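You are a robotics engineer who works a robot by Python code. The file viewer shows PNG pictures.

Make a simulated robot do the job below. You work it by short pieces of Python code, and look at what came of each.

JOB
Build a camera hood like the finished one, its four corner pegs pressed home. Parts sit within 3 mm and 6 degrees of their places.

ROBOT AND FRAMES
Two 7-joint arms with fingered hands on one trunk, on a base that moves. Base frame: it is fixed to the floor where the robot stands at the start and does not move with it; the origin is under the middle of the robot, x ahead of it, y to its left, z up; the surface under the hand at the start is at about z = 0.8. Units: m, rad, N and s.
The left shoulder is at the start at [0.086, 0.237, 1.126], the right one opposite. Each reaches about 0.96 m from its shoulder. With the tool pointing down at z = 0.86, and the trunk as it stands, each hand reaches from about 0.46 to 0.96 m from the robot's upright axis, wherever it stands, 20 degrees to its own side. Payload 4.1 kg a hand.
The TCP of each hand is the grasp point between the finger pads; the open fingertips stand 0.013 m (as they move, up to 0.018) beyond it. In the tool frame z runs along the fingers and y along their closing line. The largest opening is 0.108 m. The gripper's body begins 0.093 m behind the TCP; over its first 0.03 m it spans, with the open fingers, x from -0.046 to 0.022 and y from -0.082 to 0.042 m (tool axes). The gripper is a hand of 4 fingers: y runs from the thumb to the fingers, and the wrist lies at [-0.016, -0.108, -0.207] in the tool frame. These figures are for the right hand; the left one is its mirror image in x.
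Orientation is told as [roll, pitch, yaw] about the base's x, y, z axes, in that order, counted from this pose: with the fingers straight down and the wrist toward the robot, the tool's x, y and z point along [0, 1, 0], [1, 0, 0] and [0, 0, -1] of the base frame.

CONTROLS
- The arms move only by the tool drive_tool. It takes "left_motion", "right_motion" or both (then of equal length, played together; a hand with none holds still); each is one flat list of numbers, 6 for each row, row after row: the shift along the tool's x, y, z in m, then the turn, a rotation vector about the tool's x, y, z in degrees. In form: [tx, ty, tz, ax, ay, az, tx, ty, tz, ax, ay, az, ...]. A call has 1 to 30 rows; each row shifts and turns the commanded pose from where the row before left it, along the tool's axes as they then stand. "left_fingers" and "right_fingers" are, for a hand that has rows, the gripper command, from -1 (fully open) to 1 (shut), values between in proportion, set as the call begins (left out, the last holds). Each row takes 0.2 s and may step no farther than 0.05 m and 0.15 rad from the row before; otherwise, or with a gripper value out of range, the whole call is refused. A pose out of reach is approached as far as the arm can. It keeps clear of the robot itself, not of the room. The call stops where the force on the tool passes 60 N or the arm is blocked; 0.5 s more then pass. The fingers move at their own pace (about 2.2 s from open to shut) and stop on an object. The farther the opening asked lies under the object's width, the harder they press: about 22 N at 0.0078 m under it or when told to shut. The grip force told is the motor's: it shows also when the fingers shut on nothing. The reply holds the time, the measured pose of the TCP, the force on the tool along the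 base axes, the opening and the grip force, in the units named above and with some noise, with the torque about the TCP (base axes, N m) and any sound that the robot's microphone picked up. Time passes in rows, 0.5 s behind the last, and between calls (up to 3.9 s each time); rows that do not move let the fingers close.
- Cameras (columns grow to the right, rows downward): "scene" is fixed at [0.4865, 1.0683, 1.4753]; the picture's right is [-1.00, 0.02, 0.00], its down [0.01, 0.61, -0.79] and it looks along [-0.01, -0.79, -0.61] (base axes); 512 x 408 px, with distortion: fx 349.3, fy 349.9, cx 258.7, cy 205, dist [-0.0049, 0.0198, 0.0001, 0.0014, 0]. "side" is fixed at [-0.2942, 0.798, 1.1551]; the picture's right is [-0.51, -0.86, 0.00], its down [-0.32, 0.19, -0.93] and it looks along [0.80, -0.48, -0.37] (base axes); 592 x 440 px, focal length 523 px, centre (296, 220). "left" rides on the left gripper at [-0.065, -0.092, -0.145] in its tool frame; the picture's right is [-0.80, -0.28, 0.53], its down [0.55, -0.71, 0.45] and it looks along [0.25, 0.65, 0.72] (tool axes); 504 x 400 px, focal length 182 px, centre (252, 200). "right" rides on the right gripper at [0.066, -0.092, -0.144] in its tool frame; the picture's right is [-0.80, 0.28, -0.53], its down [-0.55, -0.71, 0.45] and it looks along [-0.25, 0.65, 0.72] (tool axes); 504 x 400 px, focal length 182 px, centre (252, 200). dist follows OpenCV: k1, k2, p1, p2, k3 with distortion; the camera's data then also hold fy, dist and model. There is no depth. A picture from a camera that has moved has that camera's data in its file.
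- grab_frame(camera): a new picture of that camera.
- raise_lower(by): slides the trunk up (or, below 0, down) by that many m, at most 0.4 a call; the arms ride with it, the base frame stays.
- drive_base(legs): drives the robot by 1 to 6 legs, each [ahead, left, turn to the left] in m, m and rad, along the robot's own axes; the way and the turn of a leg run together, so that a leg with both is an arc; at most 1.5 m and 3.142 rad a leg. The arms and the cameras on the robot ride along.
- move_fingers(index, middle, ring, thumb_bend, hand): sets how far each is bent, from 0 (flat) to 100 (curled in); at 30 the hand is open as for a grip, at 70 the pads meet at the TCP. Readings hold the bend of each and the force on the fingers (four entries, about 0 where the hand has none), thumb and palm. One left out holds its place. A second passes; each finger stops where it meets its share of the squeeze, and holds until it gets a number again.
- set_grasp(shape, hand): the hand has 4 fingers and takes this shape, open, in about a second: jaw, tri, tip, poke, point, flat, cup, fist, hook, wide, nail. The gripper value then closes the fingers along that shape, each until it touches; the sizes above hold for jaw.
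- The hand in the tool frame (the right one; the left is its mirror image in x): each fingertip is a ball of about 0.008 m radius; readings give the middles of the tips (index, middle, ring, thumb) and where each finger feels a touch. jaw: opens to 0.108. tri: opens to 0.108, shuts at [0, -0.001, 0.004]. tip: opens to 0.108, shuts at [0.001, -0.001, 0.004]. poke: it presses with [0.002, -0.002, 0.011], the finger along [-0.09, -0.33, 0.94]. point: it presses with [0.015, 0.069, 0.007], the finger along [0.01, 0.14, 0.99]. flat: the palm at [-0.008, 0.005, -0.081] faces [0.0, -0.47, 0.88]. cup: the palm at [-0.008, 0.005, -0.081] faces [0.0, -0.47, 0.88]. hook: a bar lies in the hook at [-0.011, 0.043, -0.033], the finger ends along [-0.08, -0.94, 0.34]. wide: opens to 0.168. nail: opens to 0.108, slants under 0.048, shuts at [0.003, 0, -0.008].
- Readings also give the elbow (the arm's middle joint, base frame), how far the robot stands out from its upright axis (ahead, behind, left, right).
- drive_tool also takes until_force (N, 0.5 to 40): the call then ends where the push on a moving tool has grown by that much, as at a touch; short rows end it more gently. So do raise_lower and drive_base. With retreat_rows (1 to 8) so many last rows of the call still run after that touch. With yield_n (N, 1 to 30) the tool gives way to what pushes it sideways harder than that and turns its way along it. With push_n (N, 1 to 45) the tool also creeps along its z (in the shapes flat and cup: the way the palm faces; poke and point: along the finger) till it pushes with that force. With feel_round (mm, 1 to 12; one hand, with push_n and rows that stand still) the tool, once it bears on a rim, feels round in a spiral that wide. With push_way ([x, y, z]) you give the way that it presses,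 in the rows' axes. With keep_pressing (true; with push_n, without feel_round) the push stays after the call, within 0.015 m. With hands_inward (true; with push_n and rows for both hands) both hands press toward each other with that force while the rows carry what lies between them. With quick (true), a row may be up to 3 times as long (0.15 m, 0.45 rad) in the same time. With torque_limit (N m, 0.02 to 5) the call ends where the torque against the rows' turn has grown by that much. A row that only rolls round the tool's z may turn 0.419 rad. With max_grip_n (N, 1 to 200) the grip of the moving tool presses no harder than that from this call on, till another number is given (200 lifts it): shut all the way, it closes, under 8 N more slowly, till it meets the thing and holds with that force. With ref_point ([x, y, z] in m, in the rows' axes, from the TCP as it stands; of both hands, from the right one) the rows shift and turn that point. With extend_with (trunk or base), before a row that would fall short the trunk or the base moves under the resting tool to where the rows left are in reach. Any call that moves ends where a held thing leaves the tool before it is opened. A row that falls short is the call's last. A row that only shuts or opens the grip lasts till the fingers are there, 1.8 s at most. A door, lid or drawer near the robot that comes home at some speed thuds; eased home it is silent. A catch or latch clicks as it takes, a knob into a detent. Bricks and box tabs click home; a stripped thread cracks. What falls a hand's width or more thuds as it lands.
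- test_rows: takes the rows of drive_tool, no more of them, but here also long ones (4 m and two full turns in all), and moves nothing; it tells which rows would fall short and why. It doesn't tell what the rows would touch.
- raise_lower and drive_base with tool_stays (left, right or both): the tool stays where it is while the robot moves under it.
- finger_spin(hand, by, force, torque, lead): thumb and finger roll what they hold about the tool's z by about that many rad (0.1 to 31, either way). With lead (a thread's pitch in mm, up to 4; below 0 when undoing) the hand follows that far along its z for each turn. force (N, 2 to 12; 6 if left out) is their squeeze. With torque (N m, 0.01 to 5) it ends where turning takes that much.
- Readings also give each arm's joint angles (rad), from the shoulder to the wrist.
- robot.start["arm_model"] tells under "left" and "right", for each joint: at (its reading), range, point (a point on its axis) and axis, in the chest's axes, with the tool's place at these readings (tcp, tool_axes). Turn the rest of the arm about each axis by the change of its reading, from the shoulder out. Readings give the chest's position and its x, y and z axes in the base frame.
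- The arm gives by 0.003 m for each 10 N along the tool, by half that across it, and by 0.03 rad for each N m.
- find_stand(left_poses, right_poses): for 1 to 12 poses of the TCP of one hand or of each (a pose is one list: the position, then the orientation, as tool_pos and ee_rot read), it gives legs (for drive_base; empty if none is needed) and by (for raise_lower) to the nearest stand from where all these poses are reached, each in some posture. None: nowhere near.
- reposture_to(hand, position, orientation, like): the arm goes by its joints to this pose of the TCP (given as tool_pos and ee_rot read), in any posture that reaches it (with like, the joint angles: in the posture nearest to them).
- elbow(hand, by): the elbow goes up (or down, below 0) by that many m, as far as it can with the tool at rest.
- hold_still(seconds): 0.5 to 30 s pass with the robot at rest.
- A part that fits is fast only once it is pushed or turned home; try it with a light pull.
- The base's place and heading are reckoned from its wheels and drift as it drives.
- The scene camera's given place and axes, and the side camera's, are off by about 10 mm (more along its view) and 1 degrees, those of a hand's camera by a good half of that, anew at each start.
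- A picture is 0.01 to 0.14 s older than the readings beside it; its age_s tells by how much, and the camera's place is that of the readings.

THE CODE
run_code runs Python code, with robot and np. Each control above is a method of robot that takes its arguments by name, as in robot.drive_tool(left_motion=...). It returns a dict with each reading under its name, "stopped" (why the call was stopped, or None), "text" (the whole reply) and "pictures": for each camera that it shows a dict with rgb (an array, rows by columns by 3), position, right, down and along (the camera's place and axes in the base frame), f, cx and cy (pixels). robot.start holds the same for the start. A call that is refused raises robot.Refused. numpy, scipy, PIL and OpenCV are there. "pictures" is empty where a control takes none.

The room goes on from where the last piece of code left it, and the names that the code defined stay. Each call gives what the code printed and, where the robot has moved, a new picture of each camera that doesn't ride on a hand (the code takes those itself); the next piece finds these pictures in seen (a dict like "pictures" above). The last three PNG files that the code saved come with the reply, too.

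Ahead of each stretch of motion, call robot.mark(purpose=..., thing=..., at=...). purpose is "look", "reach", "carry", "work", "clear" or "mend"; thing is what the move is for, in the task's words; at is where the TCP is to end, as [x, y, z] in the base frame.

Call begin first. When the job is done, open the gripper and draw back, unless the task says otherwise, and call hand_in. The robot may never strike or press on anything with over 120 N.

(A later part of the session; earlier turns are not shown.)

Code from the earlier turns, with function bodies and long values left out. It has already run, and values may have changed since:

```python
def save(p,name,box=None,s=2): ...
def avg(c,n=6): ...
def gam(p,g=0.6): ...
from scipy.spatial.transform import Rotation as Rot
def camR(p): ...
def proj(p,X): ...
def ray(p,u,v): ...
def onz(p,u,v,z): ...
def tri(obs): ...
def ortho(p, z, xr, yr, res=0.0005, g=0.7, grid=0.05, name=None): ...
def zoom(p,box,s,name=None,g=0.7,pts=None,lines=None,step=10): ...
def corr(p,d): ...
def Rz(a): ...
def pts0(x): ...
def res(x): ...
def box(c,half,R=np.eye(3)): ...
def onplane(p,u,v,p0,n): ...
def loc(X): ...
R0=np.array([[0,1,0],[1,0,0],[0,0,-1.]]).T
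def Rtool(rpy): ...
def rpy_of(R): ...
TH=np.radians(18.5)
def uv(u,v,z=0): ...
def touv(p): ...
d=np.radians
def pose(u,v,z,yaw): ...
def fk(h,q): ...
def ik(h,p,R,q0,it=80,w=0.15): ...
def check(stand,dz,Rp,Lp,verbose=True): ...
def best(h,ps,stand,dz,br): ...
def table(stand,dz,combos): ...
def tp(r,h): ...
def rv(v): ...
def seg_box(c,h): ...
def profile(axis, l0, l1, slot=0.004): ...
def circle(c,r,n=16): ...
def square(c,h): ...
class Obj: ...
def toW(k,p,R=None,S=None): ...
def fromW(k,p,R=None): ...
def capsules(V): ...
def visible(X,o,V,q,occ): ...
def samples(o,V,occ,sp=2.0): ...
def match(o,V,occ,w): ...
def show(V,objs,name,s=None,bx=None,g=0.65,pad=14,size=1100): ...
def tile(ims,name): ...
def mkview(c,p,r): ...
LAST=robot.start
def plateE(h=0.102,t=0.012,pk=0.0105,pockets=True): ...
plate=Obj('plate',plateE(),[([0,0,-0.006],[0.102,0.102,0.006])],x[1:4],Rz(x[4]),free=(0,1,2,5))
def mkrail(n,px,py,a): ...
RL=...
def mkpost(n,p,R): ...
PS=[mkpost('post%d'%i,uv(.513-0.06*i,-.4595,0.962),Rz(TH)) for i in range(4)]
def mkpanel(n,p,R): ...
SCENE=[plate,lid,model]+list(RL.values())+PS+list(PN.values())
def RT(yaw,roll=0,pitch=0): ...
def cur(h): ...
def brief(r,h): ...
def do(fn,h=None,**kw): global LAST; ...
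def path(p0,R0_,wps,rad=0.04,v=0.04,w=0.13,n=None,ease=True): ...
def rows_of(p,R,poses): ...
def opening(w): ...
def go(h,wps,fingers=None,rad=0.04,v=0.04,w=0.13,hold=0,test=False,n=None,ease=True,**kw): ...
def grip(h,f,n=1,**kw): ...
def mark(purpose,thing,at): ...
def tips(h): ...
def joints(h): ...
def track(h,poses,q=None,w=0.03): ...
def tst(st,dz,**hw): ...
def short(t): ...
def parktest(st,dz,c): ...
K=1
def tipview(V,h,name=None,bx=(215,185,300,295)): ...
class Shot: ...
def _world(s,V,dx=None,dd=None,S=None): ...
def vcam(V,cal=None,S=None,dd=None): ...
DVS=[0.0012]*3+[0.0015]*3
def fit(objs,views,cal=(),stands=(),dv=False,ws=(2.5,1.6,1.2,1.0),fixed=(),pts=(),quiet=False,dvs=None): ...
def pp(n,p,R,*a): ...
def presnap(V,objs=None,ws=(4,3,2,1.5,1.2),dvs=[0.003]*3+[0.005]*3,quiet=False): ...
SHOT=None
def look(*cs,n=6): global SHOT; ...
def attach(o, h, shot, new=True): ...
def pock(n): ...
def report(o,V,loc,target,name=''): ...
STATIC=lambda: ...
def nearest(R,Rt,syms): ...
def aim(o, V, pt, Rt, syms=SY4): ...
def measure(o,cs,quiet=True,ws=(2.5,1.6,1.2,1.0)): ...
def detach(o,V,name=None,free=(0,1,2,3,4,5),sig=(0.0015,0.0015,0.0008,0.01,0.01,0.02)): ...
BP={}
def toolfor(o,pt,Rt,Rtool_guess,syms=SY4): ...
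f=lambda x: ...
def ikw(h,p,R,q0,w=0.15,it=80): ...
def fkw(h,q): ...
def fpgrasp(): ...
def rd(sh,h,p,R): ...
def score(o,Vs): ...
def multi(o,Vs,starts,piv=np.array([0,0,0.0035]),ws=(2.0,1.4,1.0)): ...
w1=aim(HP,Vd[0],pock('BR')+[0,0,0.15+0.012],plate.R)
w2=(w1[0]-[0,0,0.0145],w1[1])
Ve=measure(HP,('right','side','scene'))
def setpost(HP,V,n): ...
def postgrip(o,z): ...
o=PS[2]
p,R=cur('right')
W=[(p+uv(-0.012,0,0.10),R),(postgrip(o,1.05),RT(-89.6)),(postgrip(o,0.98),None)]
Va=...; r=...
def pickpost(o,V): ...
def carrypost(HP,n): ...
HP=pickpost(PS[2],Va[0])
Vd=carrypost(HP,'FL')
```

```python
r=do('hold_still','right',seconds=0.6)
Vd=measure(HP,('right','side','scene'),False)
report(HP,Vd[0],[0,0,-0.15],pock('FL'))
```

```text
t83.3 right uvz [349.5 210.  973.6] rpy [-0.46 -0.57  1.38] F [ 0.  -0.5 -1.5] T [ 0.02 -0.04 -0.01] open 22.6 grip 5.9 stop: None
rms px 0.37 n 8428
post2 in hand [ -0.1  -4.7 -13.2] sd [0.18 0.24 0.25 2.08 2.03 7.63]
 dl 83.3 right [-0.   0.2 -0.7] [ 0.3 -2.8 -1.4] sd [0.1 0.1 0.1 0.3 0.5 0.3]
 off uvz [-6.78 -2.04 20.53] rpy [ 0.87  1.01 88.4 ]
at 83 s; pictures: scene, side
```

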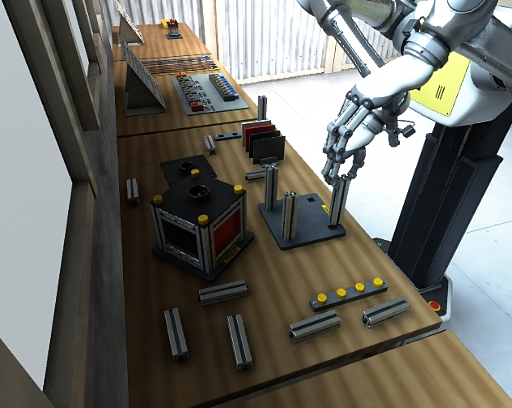

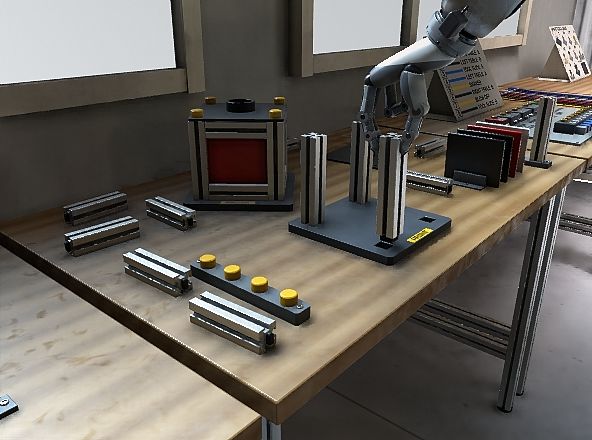

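```python
CMD={h:cur(h) for h in('left','right')}
def go(h,wps,fingers=None,rad=0.04,v=0.04,w=0.13,hold=0,test=False,n=None,ease=True,gain=0.4,**kw):
    p,R=CMD[h]; PP=path(p,R,wps,rad,v,w,n,ease); rows=rows_of(p,R,PP)+[0.]*6*hold
    if test:
        r=robot.test_rows(**{h+'_motion':rows}); 
        if 'every row' not in r['text']: print(len(rows)//6,'rows:',r['text'])
        return 'every row' in r['text']
    if fingers is not None: kw[h+'_fingers']=fingers
    r=do('drive_tool',h,**{h+'_motion':rows},**kw); m,Q=cur(h)
    if r['stopped']:
        X=np.array([p]+[a for a,_ in PP]); best=None
        for i in range(len(PP)):
            u=X[i+1]-X[i]; t=np.clip((m-X[i])@u/max(u@u,1e-12),0,1); c=X[i]+t*u
            if best is None or np.linalg.norm(c-m)<best[0]: best=(np.linalg.norm(c-m),c,PP[i][1])
        _,c,C=best
    else: c,C=PP[-1]
    e=Rot.from_matrix(Q@C.T).as_rotvec()
    if 'push_n' in kw or 'yield_n' in kw: gain=1
    # a push along z is the arm's give, not a lag
    g=np.full(3,gain); 
    if abs(r[h+'_wrist_force'][2])>3 and gain<1: g[2]=0
    CMD[h]=(c+g*(m-c),rv(gain*e)@C); print('   lag',np.round(touv(m-c)*1000,1),np.round(np.degrees(touv(e)),2))
    return r
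def brief(r,h):
    p,R=toW(K,*tp(r,h)); F=touv(r[h+'_wrist_force'])
    print('t%.1f'%r['t'],h,'uvz',np.round(touv(p)*1000,1),'rpy',np.round(np.degrees(Rot.from_matrix(Rz(-TH)@R@R0.T).as_euler('xyz')),2),'F',np.round(F,1),'T',np.round(touv(r[h+'_ft_torque']),2),'open %.1f grip %.1f'%(r[h+'_opening']*1000,r[h+'_finger_force']))
    known=('t:','left_','right_','trunk','robot x','stands','chest','left joints allow','right joints allow')
    for l in r['text'].split('\n'):
        if l and not l.startswith(known): print('   >',l)
def free(h):
    f=LAST[h+'_finger forces']; ok=max(f)<0.6
    if not ok: print('NOT FREE',f)
    return ok
def seatpost(HP,Vd,n):
    off=lambda V:(lambda p,R:p+R@[0,0,-0.15]-pock(n))(*HP.world(V))
    if np.linalg.norm(off(Vd[0])[:2])>0.003:
        go('right',[aim(HP,Vd[0],pock(n)+[0,0,0.15+0.015],plate.R)],v=0.006,w=0.02)
        Vd=measure(HP,('right','side','scene')); report(HP,Vd[0],[0,0,-0.15],pock(n))
    assert np.linalg.norm(off(Vd[0])[:2])<0.003
    w1=aim(HP,Vd[0],pock(n)+[0,0,0.15+0.012],plate.R); w2=(w1[0]-[0,0,0.0145],w1[1])
    go('right',[w1,w2],v=0.0035,rad=0.001,until_force=4)
    Ve=measure(HP,('right','side','scene')); report(HP,Ve[0],[0,0,-0.15],pock(n))
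    tile([show(V,[HP],None,size=750,pad=20) for V in Ve],'a.png')
    assert abs(off(Ve[0])[2])<0.002
    mark('clear','corner post',cur('right')[0]+[0,0,0.06])
    grip('right',opening(0.04)); tips('right'); free('right')
    Vf=look('right','side'); SHOT.dl['right']=Ve[0]['shot'].dl['right'].copy()
    tile([show(V,[HP],None,size=750,pad=20) for V in Vf],'a.png'); return Ve
Ve=seatpost(HP,Vd,'FL')
```

```text
t84.7 right uvz [353.9 209.2 968.3] rpy [ 0.74 -1.72  2.98] F [-0.2  0.4 -0.9] T [ 0.02 -0.03 -0.01] open 22.5 grip 5.8
   lag [-0.3 -0.7  0.1] [ 0.25 -0.21 -0.23]
 off uvz [-0.62  0.77 14.19] rpy [-0.12 -0.09 90.01]
t86.3 right uvz [354.1 209.7 952.5] rpy [ 0.74 -1.72  2.98] F [-0.3 -0.2  1.9] T [ 0.02  0.03 -0.03] open 22.6 grip 6.4
   lag [-0.7  1.   0.9] [ 0.09 -0.12 -0.24]
 off uvz [ 0.35 -0.18 -0.68] rpy [-0.09  0.19 90.26]
t88.0 right uvz [354.4 209.5 952.4] rpy [ 0.74 -1.6   2.98] F [-0.4 -0.4  1.6] T [0.01 0.09 0.02] open 43.1 grip 0.2
[[9.0, 28.6, 5.2], [-10.2, 26.7, 4.5], [-27.4, -7.3, -59.7], [-3.5, -33.2, 2.6]] [0.1, 0.0, 0.0, 0.0, 12.6, 0.1] [55.0, 55.0, 95.0, 52.0]
NOT FREE [0.1, 0.0, 0.0, 0.0, 12.6, 0.1]
at 88 s; pictures: scene, side, a.png
```

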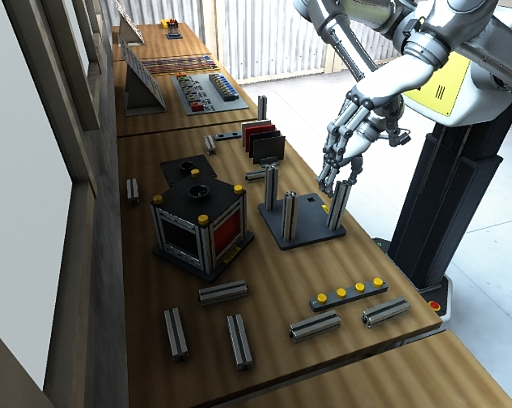

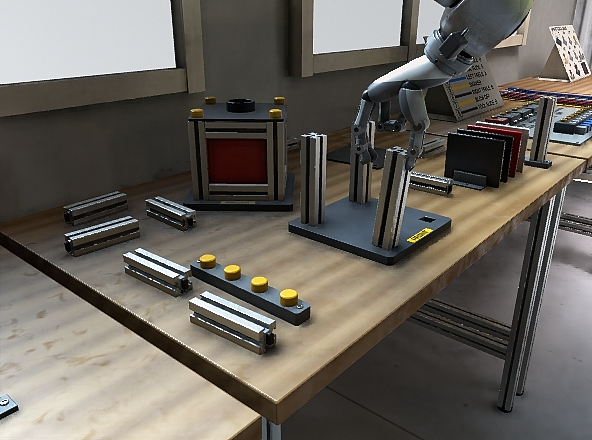

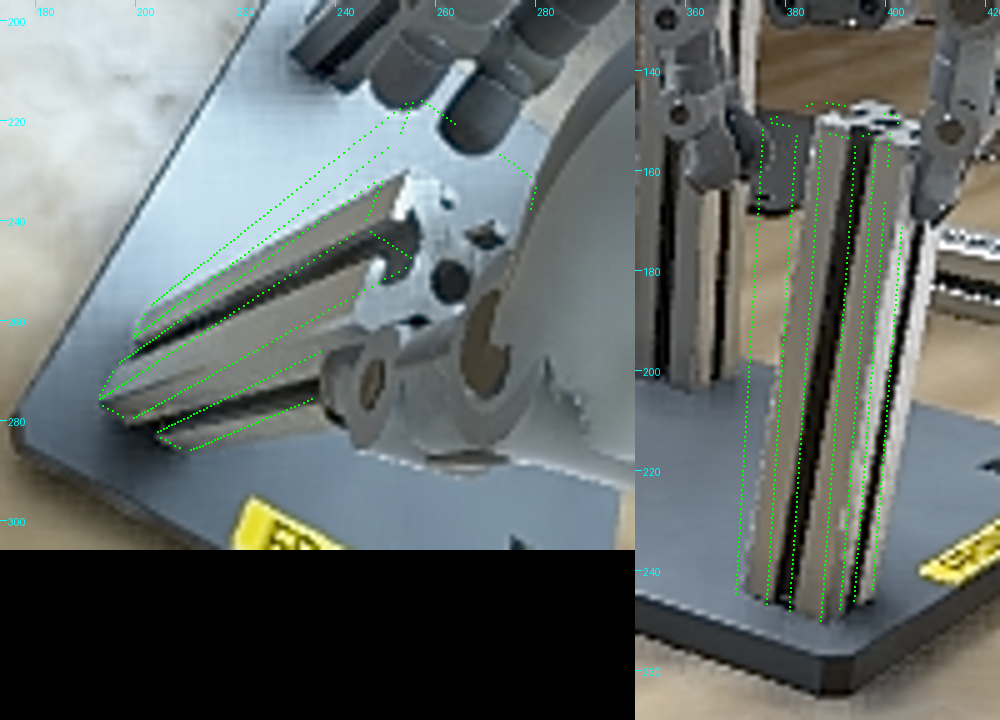

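```python
p,R=CMD['right']
mark('mend','corner post',p+uv(0.008,0,-0.009))
r=go('right',[(p+uv(0.010,0,0),R),(p+uv(0.008,0,-0.009),R)],v=0.003,rad=0.002,until_force=18); tips('right'); print(LAST.get('right_touch'))
Vf=look('right','side'); SHOT.dl['right']=Ve[0]['shot'].dl['right'].copy()
o=mkpost('FL',pock('FL')+[0,0,0.15],plate.R)
for V in Vf: V['objs']=[x for x in SCENE if x is not HP]+[o]
tile([show(V,[o],None,size=750,pad=20) for V in Vf],'a.png')
```

```text
t89.9 right uvz [361.8 210.1 943.5] rpy [ 0.69 -1.49  2.87] F [0.5 1.3 7.5] T [-0.03  0.22 -0.02] open 41.2 grip 0.0
   lag [-0.7  1.   0.5] [-0.02  0.15 -0.26]
[[9.0, 28.6, 5.2], [-10.2, 26.7, 4.5], [-27.4, -7.3, -59.7], [-1.8, -29.1, 2.3]] [0.0, 0.0, 0.0, 0.0, 19.5, 0.0] [55.0, 55.0, 95.0, 54.0]
[None, None, None, [-0.0026, -0.0279, 0.0016]]
at 90 s; pictures: scene, side, a.png
```

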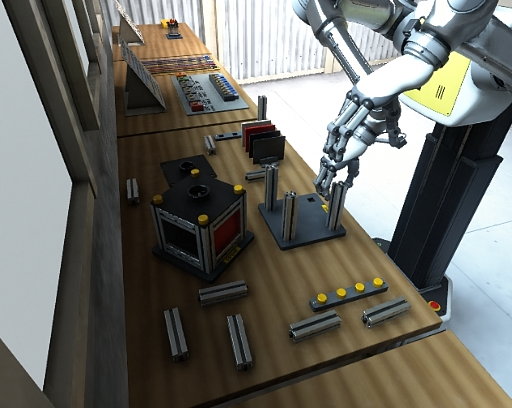

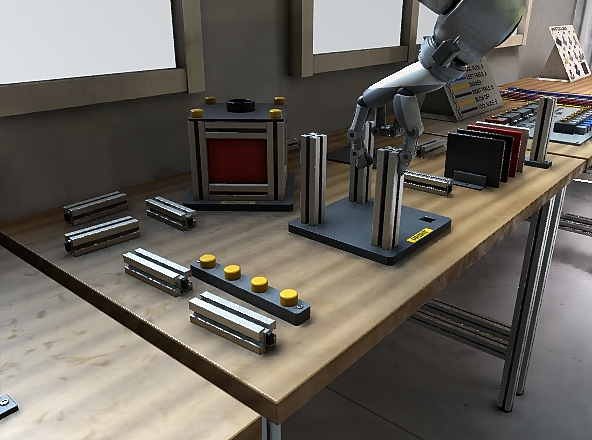

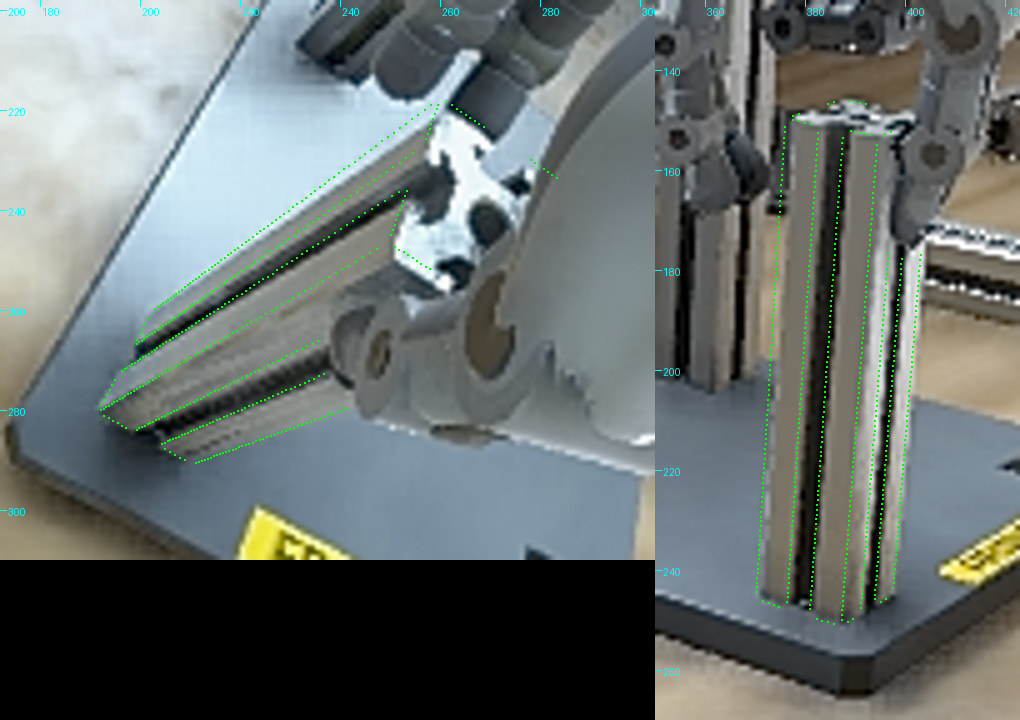

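```python
def pivot(h,loc,deg_v,shift=np.zeros(3),n=4,axis=None):
    p,R=CMD[h]; c=p+R@np.array(loc); ax=uv(0,1,0) if axis is None else axis
    return [(c+shift*k/n-rv(ax*d(deg_v)*k/n)@R@np.array(loc),rv(ax*d(deg_v)*k/n)@R) for k in range(1,n+1)]
r=go('right',pivot('right',[-0.002,-0.029,0.0025],10),v=0.004,w=0.035,rad=0.0005,until_force=15); tips('right'); print(LAST.get('right_touch'))
Vf=look('right','side'); presnap(Vf[0],quiet=True)
for V in Vf: V['objs']=[x for x in SCENE if x is not HP]+[o]
tile([show(V,[o],None,size=850,pad=24) for V in Vf],'a.png')
```

```text
t91.8 right uvz [362.9 210.1 935.8] rpy [1.03 8.54 3.04] F [-0.3 -1.   0. ] T [ 0.03 -0.02  0.01] open 38.8 grip 0.0
   lag [ 0.5  0.7 -2.1] [-0.2   0.12  0.01]
[[9.0, 28.6, 5.2], [-10.2, 26.7, 4.5], [-27.4, -7.3, -59.7], [-1.8, -29.1, 2.3]] [0.1, 0.0, 0.0, 0.0, 0.1, 0.0] [55.0, 55.0, 95.0, 56.0]
None
at 92 s; pictures: scene, side, a.png
```

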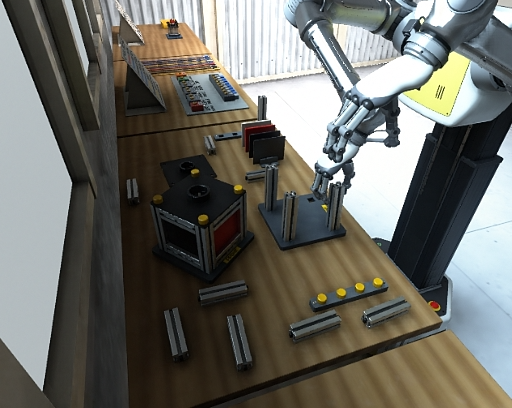

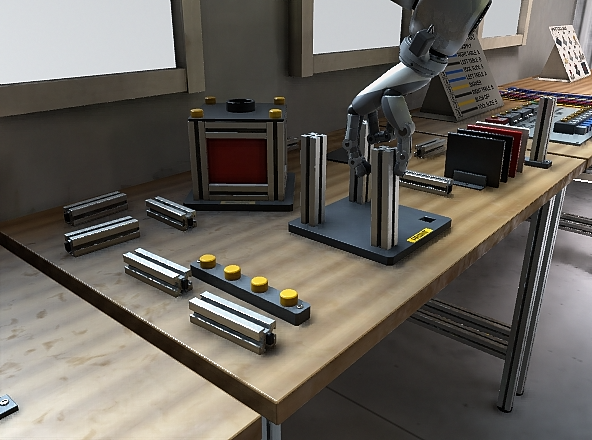

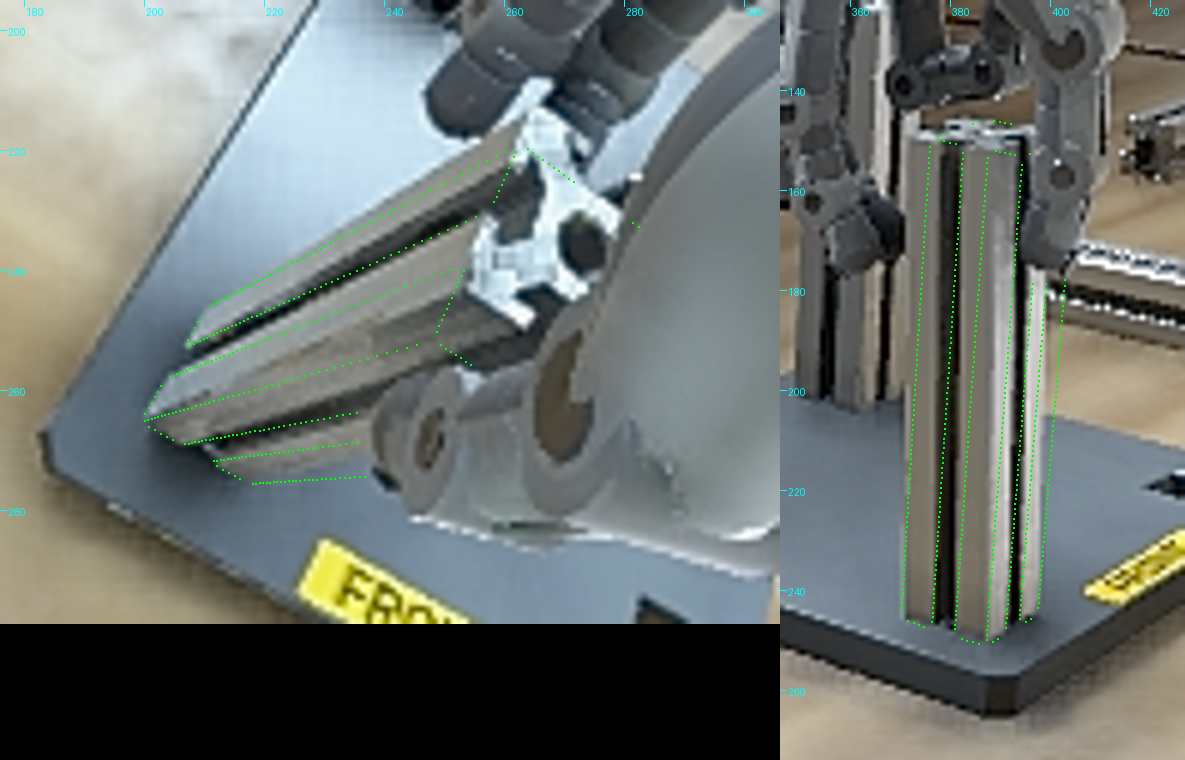

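```python
p,R=CMD['right']
mark('clear','corner post',p+uv(-0.011,0,0.07))
r=go('right',[(p+uv(-0.011,0,0.001),R)],v=0.004,fingers=opening(0.052)); tips('right')
assert free('right')
setpost(HP,Ve[0],'FL')
Vf=look('right','side','scene'); presnap(Vf[0],quiet=True)
fit([BP['FL']],Vf,dv=True,fixed=[x for x in SCENE if x is not BP['FL']])
tile([show(V,[BP['FL']],None,size=750,pad=24) for V in Vf],'a.png')
assert np.linalg.norm((BP['FL'].p-pock('FL'))[:2])<0.002
o=PS[3]; mark('reach','corner post',postgrip(o,0.947))
p,R=CMD['right']
W=[(p+uv(0,0,0.10),R),(postgrip(o,1.04),RT(-89.6)),(postgrip(o,0.98),None)]
assert go('right',W,rad=0.045,v=0.045,test=True)
r=go('right',W,rad=0.045,v=0.045,fingers=opening(0.048)); joints('right')
Va=look('right','side','scene'); presnap(Va[0])
fit([o,BP['FL']],Va,dv=True,fixed=[x for x in SCENE if x not in(o,BP['FL'])])
show(Va[0],SCENE,'b.png',s=3,bx=(0,0,504,400))
```

```text
t93.1 right uvz [352.4 211.  936.7] rpy [1.03 8.42 3.04] F [ 0.3 -0.4  0.9] T [-0.02 -0.02  0.01] open 48.7 grip 0.1
   lag [ 0.8  1.2 -1.4] [-0.11 -0.04  0.01]
[[9.7, 33.1, 5.5], [-9.9, 32.2, 4.7], [-27.4, -7.3, -59.7], [-3.4, -34.1, 3.0]] [0.0, 0.1, 0.0, 0.1, 0.1, 0.0] [51.0, 51.0, 95.0, 52.0]
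rms px 0.38 n 8233
FL      uvz [348.4 209.7 964.9] rpy [-0.12 -0.23  0.2 ] sd [0.23 0.18 0.24 1.74 2.25 7.67]
 dl 93.1 right [-0.9 -0.6 -0.9] [-1.5 -2.3 -0.4] sd [0.1 0.1 0.1 0.2 0.5 0.3]
t98.2 right uvz [ 341.4 -468.   977.7] rpy [  0.06   0.11 -89.55] F [-0.1 -0.3  0. ] T [ 0.01 -0.03  0.04] open 46.4 grip 0.0
   lag [ 5.7 -3.1 -2.3] [ 0.12 -0.06  0.05]
right q [ 1.772  1.604 -2.159  1.981 -1.951  1.421 -0.808] marg [1.2  0.96 0.41 0.53 0.91 0.59 2.19] elbow [ 0.107 -0.526  1.387] chest [-0.1228, 0.0096, 1.246] [-0.1294, 0.0093, 0.334]
rms px 0.46 n 454
 dl 98.2 right [-2.4  0.3 -0.6] [-0.6  0.5  2.5] sd [0.2 0.2 0.4 1.7 2.1 0.9]
rms px 0.36 n 6671
post3   uvz [ 335.2 -460.2  960.4] rpy [ 0.    0.   -0.22] sd [ 0.19  0.25  0.4  10.49]
FL      uvz [348.9 209.5 964.8] rpy [-0.17  0.01  0.95] sd [ 0.35  0.36  0.23  4.09  3.92 10.96]
 dl 98.2 right [-2.7  0.4 -0.4] [0.2 0.4 1. ] sd [0.2 0.1 0.4 1.1 1.2 1. ]
at 98 s; pictures: scene, side, a.png, b.png
```

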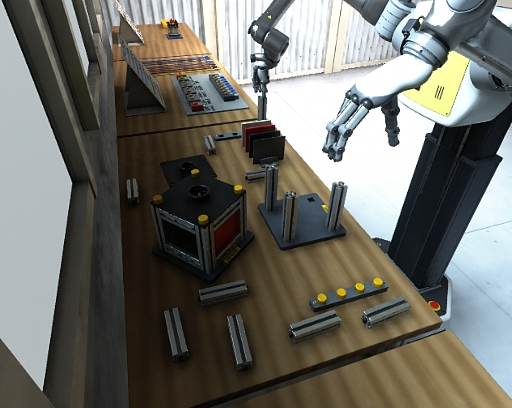

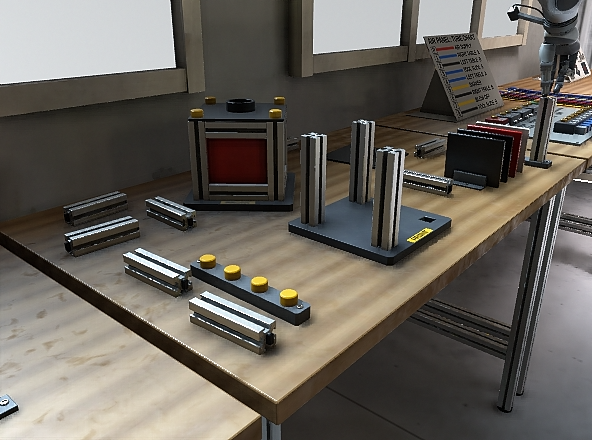

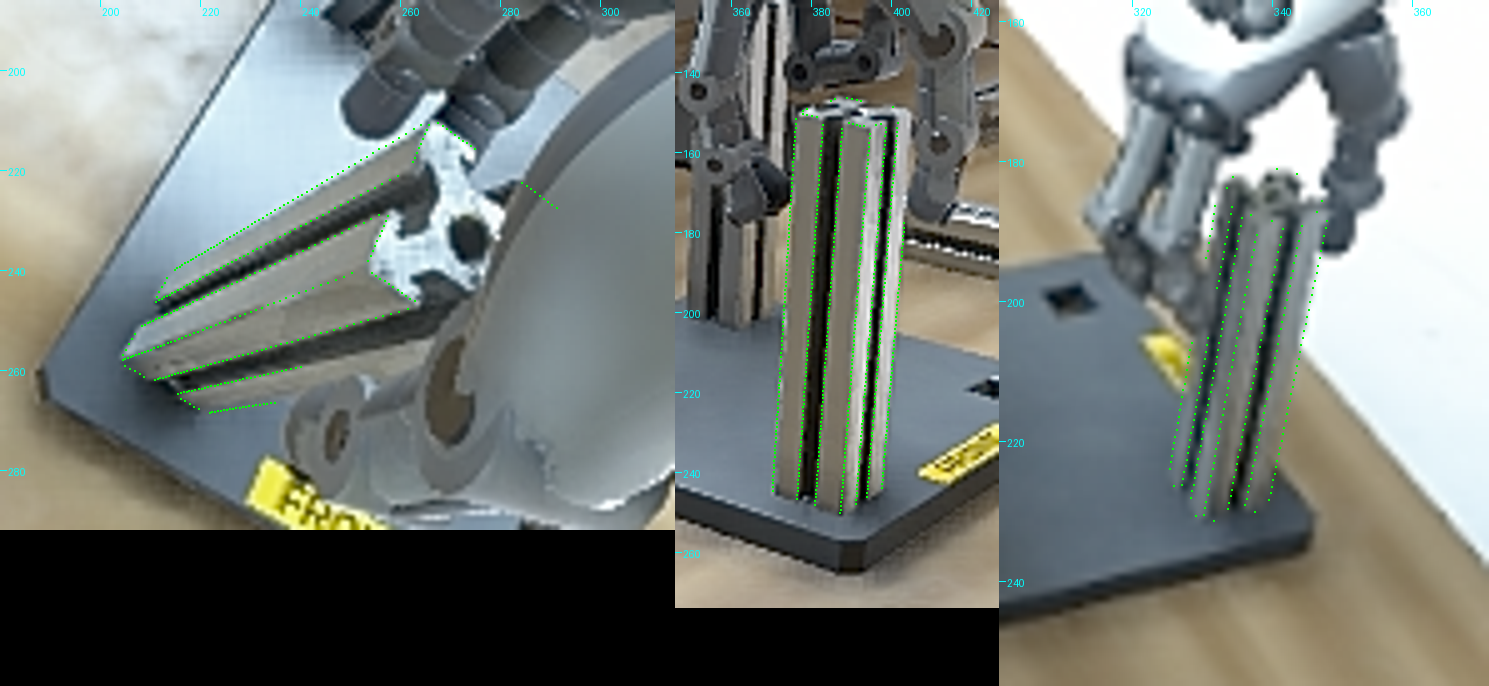

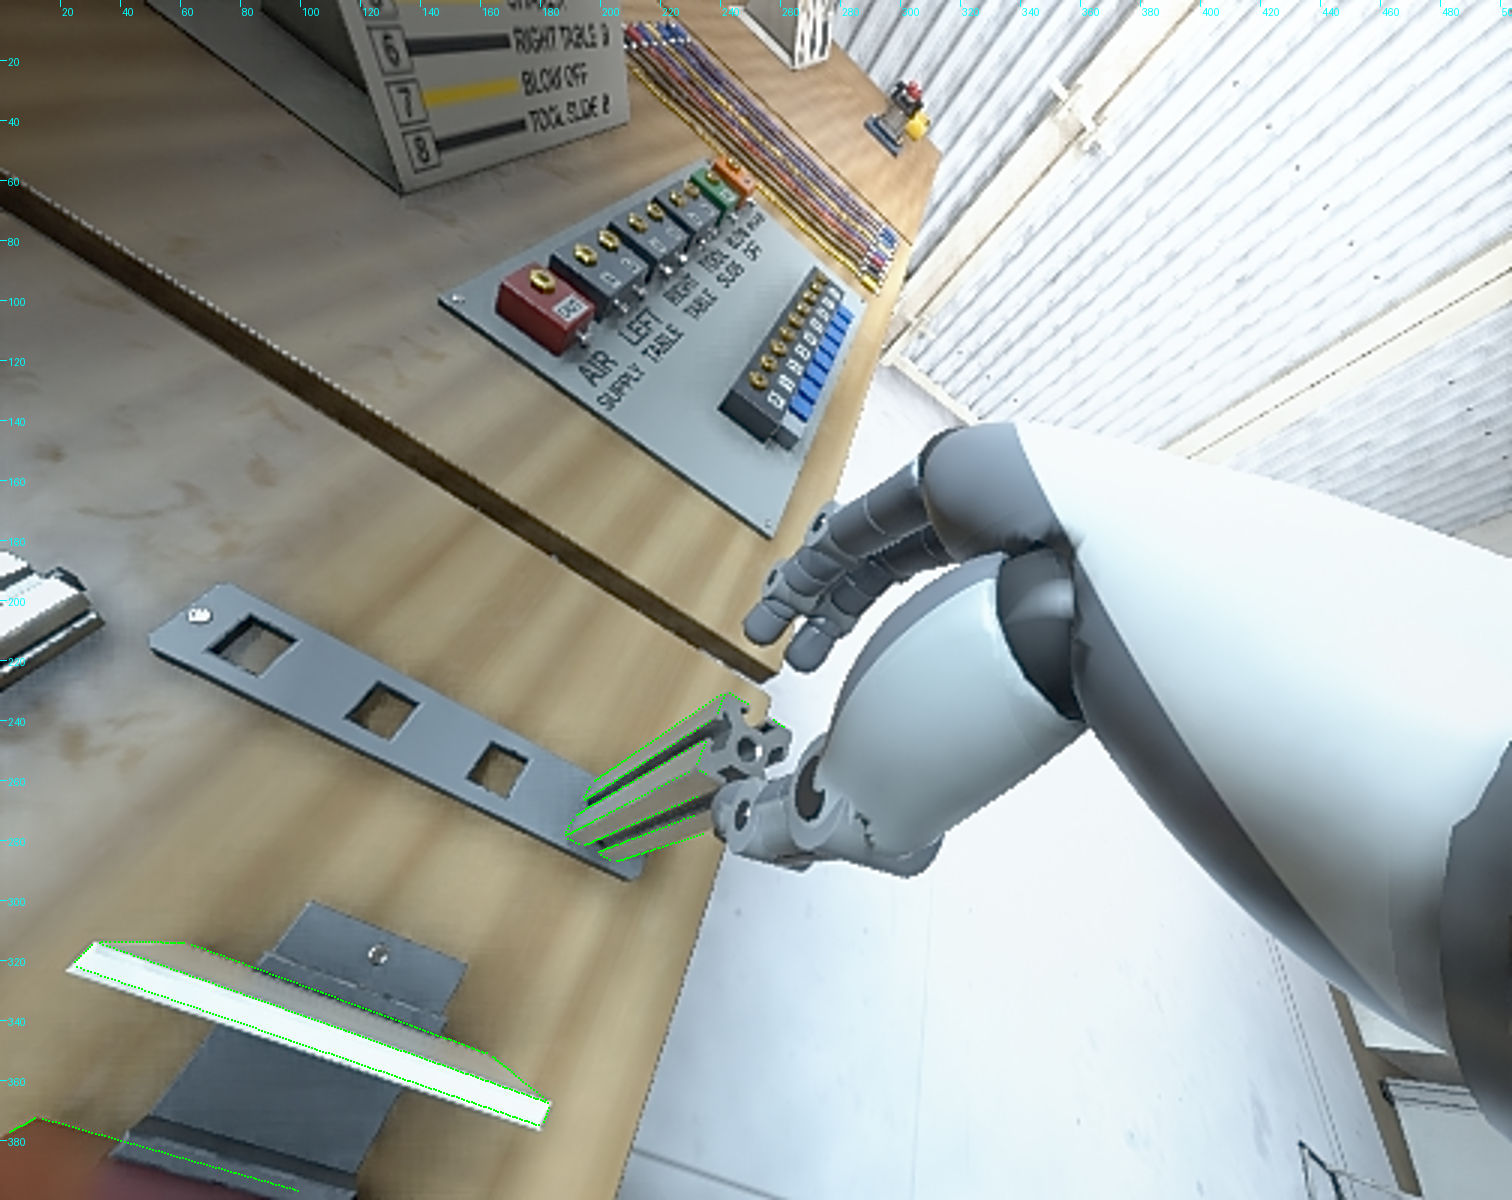

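```python
def settle(h,pt,Rt,objs=None,tol=0.0012,v=0.004):
    # measure the hand's true pose; correct only if it is off by more than tol
    prev=SHOT; V=look(h)[0]
    if prev is not SHOT: SHOT.dl[h]=prev.dl[h]*0.5
    presnap(V,objs,quiet=True,ws=(3,2,1.5,1.2),dvs=[0.002]*3+[0.002]*3); t,R=SHOT.pose(h); e=pt-t; print('true err',np.round(touv(e)*1000,1))
    if np.linalg.norm(e)>tol:
        go(h,[(CMD[h][0]+e,Rt@R.T@CMD[h][1])],v=v); return None
    return V
o=PS[3]; tg=postgrip(o,0.947)
t,R=rd(Va[0]['shot'],'right',tg,RT(-89.6))
go('right',[(t+[0,0,0.016],R),(t,None)],v=0.013,rad=0.006)
settle('right',tg,RT(-89.6),tol=0.0018)
grip('right',1.0,max_grip_n=4,n=2); tips('right'); print(LAST.get('right_touch'))
prev=SHOT; Vb=look('right'); SHOT.dl['right']=prev.dl['right'].copy(); presnap(Vb[0],[x for x in SCENE if x is not o],quiet=True,dvs=DVS)
HP=attach(o,'right',SHOT); Vb[0]['objs']=list(SCENE); fit([HP],Vb,ws=(2.5,1.6,1.2))
p,R=CMD['right']; mark('carry','corner post',pock('FR')+[0,0,0.137])
go('right',[(p+[0,0,0.025],R)],v=0.011); tips('right')
Vb2=measure(HP,('right','side'),False); show(Vb2[0],[HP],'a.png',pad=30)
```

```text
t99.5 right uvz [ 338.7 -463.6  945.3] rpy [ -0.06   0.11 -89.55] F [-0.8  0.4  0. ] T [-0.   -0.01  0.01] open 46.4 grip 0.1
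   lag [ 0.8  1.8 -2.1] [0.12 0.08 0.1 ]
true err [-2.1 -0.8  1.7]
t100.2 right uvz [ 335.7 -464.7  948.4] rpy [  0.06   0.11 -89.55] F [ 0.1  0.4 -0.2] T [ 0.03 -0.01  0.01] open 46.4 grip 0.1
   lag [-0.4  0.8  0.2] [ 0.14 -0.01  0.21]
t101.7 right uvz [ 335.7 -464.6  948.3] rpy [  0.06   0.11 -89.55] F [-0.3 -0.5  0.2] T [-0.01  0.01  0.01] open 21.2 grip 3.7
[[9.2, 16.8, 5.3], [-10.5, 18.5, 4.1], [-27.4, -6.7, -62.9], [-0.8, -18.4, 3.6]] [2.7, 0.5, 0.0, 0.1, 6.5, 0.0] [63.0, 62.0, 97.0, 62.0]
[[0.0089, 0.0113, 0.0038], [-0.01, 0.0113, 0.0039], None, [-0.0011, -0.0171, 0.0026]]
rms px 0.44 n 206
post3 in hand [  0.9  -4.2 -13.2] sd [ 0.41  0.68  0.91  4.41  2.94 10.68]
t103.1 right uvz [ 336.2 -465.   974. ] rpy [ -0.06   0.11 -89.55] F [ 0.   0.1 -1.8] T [ 0.02  0.02 -0.01] open 18.7 grip 3.9
   lag [0.3 0.2 0.7] [0.08 0.11 0.12]
[[10.6, 16.1, 4.8], [-9.3, 18.9, 4.5], [-27.4, -6.8, -66.8], [-0.8, -18.4, 3.6]] [2.7, 0.7, 0.1, 0.0, 6.7, 0.1] [63.0, 63.0, 100.0, 63.0]
rms px 0.36 n 4330
post3 in hand [  1.3  -5.1 -13.5] sd [0.23 0.34 0.44 2.97 2.37 9.89]
 dl 103.1 right [-1.2 -0.4 -0. ] [-0.8  0.1  0.3] sd [0.2 0.1 0.4 1.1 1.3 1. ]
at 103 s; pictures: scene, side, a.png
```

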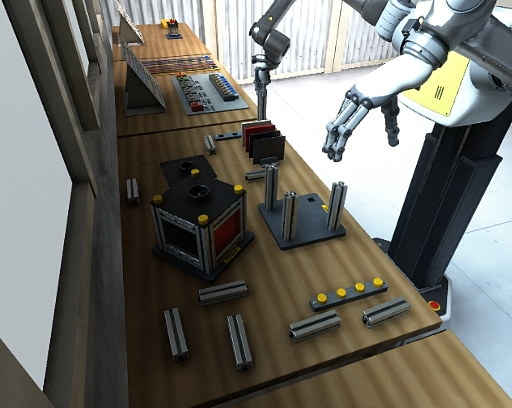

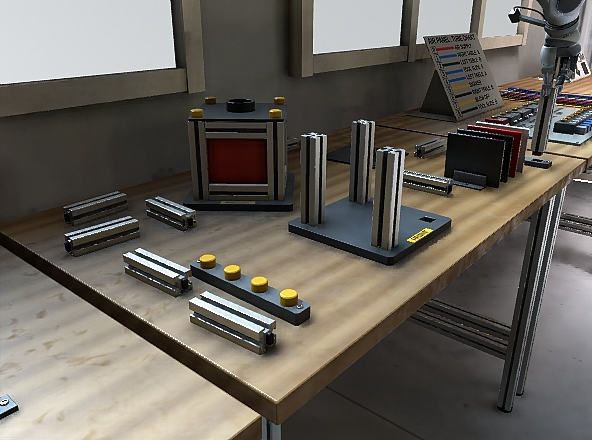

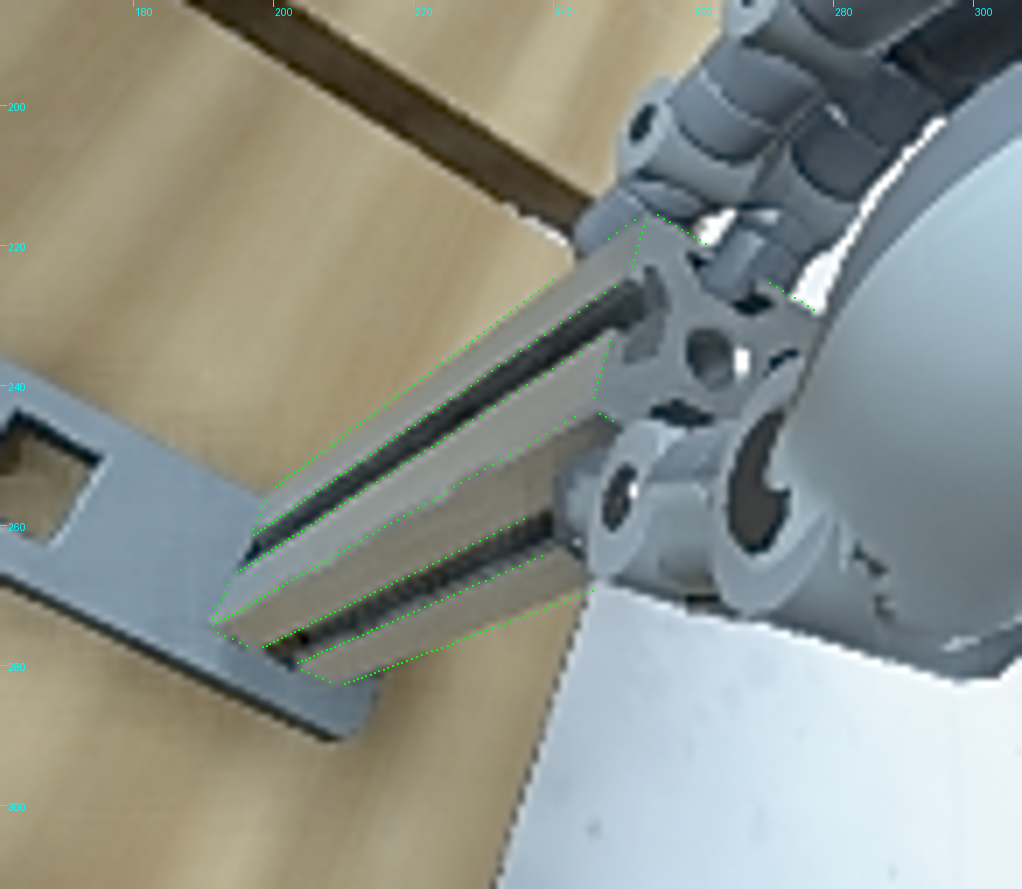

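```python
t,Rt=toolfor(HP,pock('FR')+[0,0,0.15+0.021],plate.R,RT(0)); p,R=CMD['right']
W=[(np.r_[p[:2],1.085],R),(np.r_[t[:2],1.075],Rt),(t,None)]
assert go('right',W,rad=0.045,v=0.038,test=True)
go('right',W,rad=0.045,v=0.038); tips('right'); joints('right')
Vd=look('right','side','scene'); presnap(Vd[0],quiet=True)
multi(HP,Vd,[(0,0,0,a,b,0) for a,b in((0,0),(1.5,0),(-1.5,0),(0,1.5),(0,-1.5))])
fit([HP],Vd,dv=True,fixed=[x for x in SCENE if not x.hand],ws=(1.2,1.0))
report(HP,Vd[0],[0,0,-0.15],pock('FR'))
tile([show(V,[HP],None,size=750,pad=20) for V in Vd],'b.png')
```

```text
t108.4 right uvz [355.   68.2 972.9] rpy [-0.52 -0.74 -2.46] F [-0.7  0.  -1.5] T [-0.   -0.01  0.02] open 20.4 grip 3.6
   lag [ 0.2  0.1 -0.2] [-0.23  0.05 -0.22]
[[8.0, 16.2, 3.4], [-9.3, 18.9, 4.5], [-27.4, -6.8, -66.8], [-0.8, -18.4, 3.6]] [2.8, 0.6, 0.0, 0.0, 7.7, 0.1] [64.0, 62.0, 100.0, 62.0]
right q [ 1.871  0.483 -1.785  2.094 -2.11   1.344 -0.939] marg [1.1  0.88 0.78 0.42 0.75 0.66 2.06] elbow [ 0.343 -0.186  1.386] chest [-0.1238, 0.0116, 1.2458] [-0.1294, 0.0093, 0.334]
scores [np.float64(221.1), np.float64(222.3), np.float64(166.9), np.float64(217.8), np.float64(221.9)]
in hand [  1.6  -3.5 -12.6] turned [ 1.7   0.28 -1.34]
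rms px 0.38 n 9141
post3 in hand [  1.6  -3.4 -12.4] sd [0.19 0.23 0.27 2.11 2.07 7.75]
 dl 108.4 right [-0.8 -0.4  0.6] [-0.3 -1.7 -0.5] sd [0.1 0.1 0.1 0.2 0.4 0.2]
 off uvz [-3.33  0.15 20.36] rpy [ 1.68 -0.12 91.58]
at 108 s; pictures: scene, side, b.png
```

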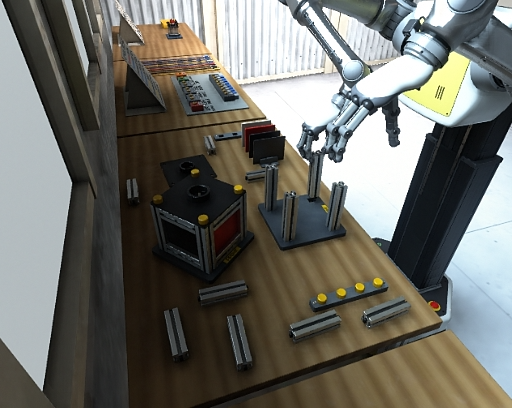

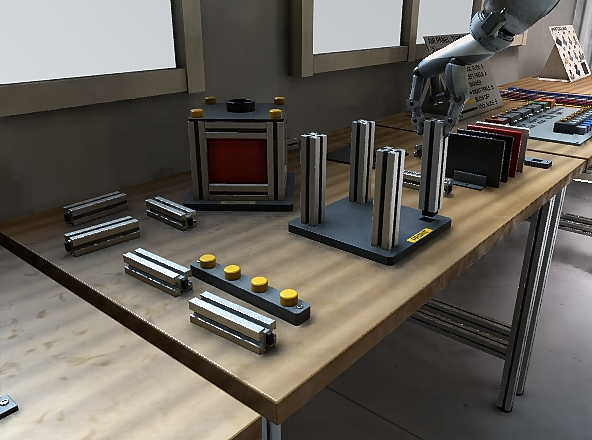

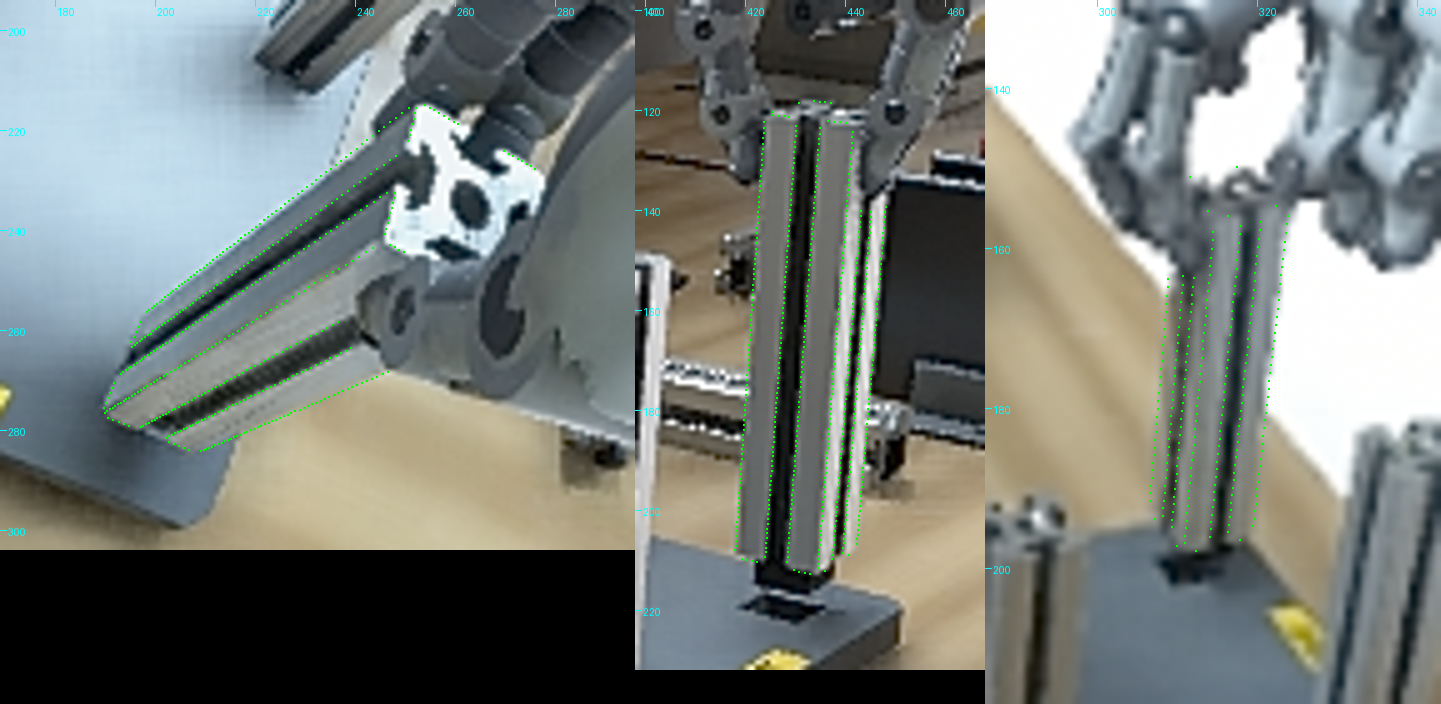

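```python
Ve=seatpost(HP,Vd,'FR')
```

```text
t109.4 right uvz [354.   68.6 966.7] rpy [-0.52 -2.35 -3.49] F [ 0.3  0.4 -1.2] T [-0.03  0.02  0.  ] open 20.4 grip 3.9
   lag [-0.3  0.5 -1. ] [0.   0.08 0.3 ]
 off uvz [-0.38  0.96 14.29] rpy [ 0.13 -0.31 90.48]
t111.4 right uvz [354.9  67.3 950.6] rpy [-0.74 -2.52 -3.95] F [0.2 0.2 0.1] T [-0.01  0.01  0.02] open 20.9 grip 3.9
   > stopped in row 7 (right hand): the force on the tool changed by as much as was asked; the commanded pose now lies on the row's line, as far along as the tool got
   lag [ 0.9 -1.   0. ] [ 0.07 -0.03 -0.24]
 off uvz [-0.13 -0.94 -0.54] rpy [ 0.16  0.38 89.76]
t113.1 right uvz [354.9  67.4 950.5] rpy [-0.74 -2.52 -3.95] F [-0.6  0.1 -0.8] T [-0.01 -0.03 -0.05] open 43.8 grip 0.0
[[10.6, 27.4, 4.9], [-8.7, 26.8, 4.0], [-26.4, -6.6, -60.3], [-3.5, -33.2, 2.7]] [0.0, 0.1, 0.0, 0.0, 6.1, 0.1] [55.0, 55.0, 95.0, 52.0]
NOT FREE [0.0, 0.1, 0.0, 0.0, 6.1, 0.1]
at 113 s; pictures: scene, side, a.png
```

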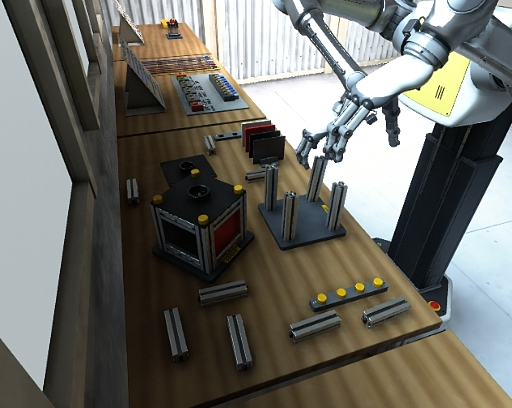

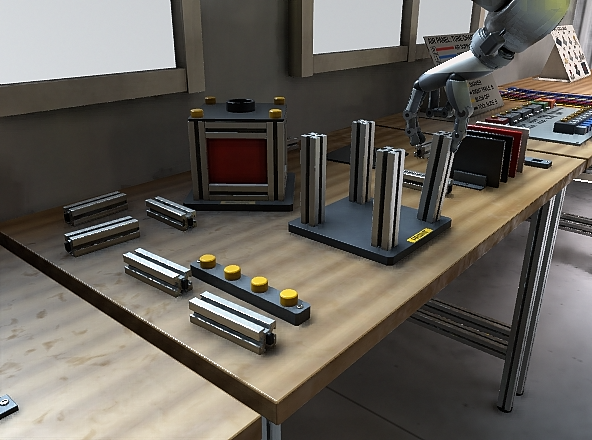

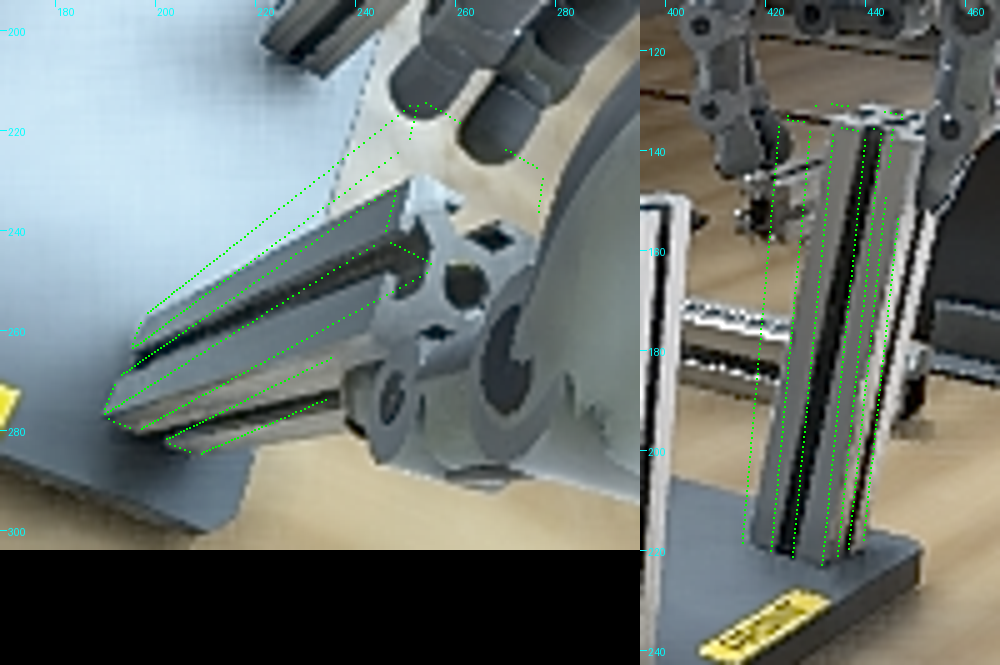

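```python
p,R=CMD['right']
W=pivot('right',[-0.002,-0.031,0.0025],11,shift=uv(0.008,0,-0.010),n=5)
W=[(q+uv(0.003,0,0)*(1 if i<2 else 0.5 if i<4 else 0),Q) for i,(q,Q) in enumerate(W)]
mark('mend','corner post',W[-1][0])
r=go('right',W,v=0.004,w=0.035,rad=0.0005,until_force=15); tips('right'); print(LAST.get('right_touch'))
o=mkpost('FR',pock('FR')+[0,0,0.15],plate.R)
Vf=look('right','side')
for V in Vf: V['objs']=[x for x in SCENE if x is not HP]+[o]
presnap(Vf[0],[x for x in SCENE if x is not HP],quiet=True)
tile([show(V,[o],None,size=850,pad=24) for V in Vf],'a.png')
```

```text
t115.2 right uvz [362.5  67.1 937. ] rpy [-1.78  8.08 -4.01] F [-0.4 -0.4 -0.1] T [-0.   -0.04  0.01] open 40.6 grip 0.1
   lag [-0.  -0.8  2.4] [-0.28 -0.37 -0.13]
[[10.6, 27.4, 4.9], [-8.7, 26.8, 4.0], [-26.4, -6.6, -60.3], [-2.1, -29.7, 2.7]] [0.1, 0.0, 0.0, 0.0, 0.0, 0.0] [55.0, 55.0, 95.0, 55.0]
None
at 115 s; pictures: scene, side, a.png
```

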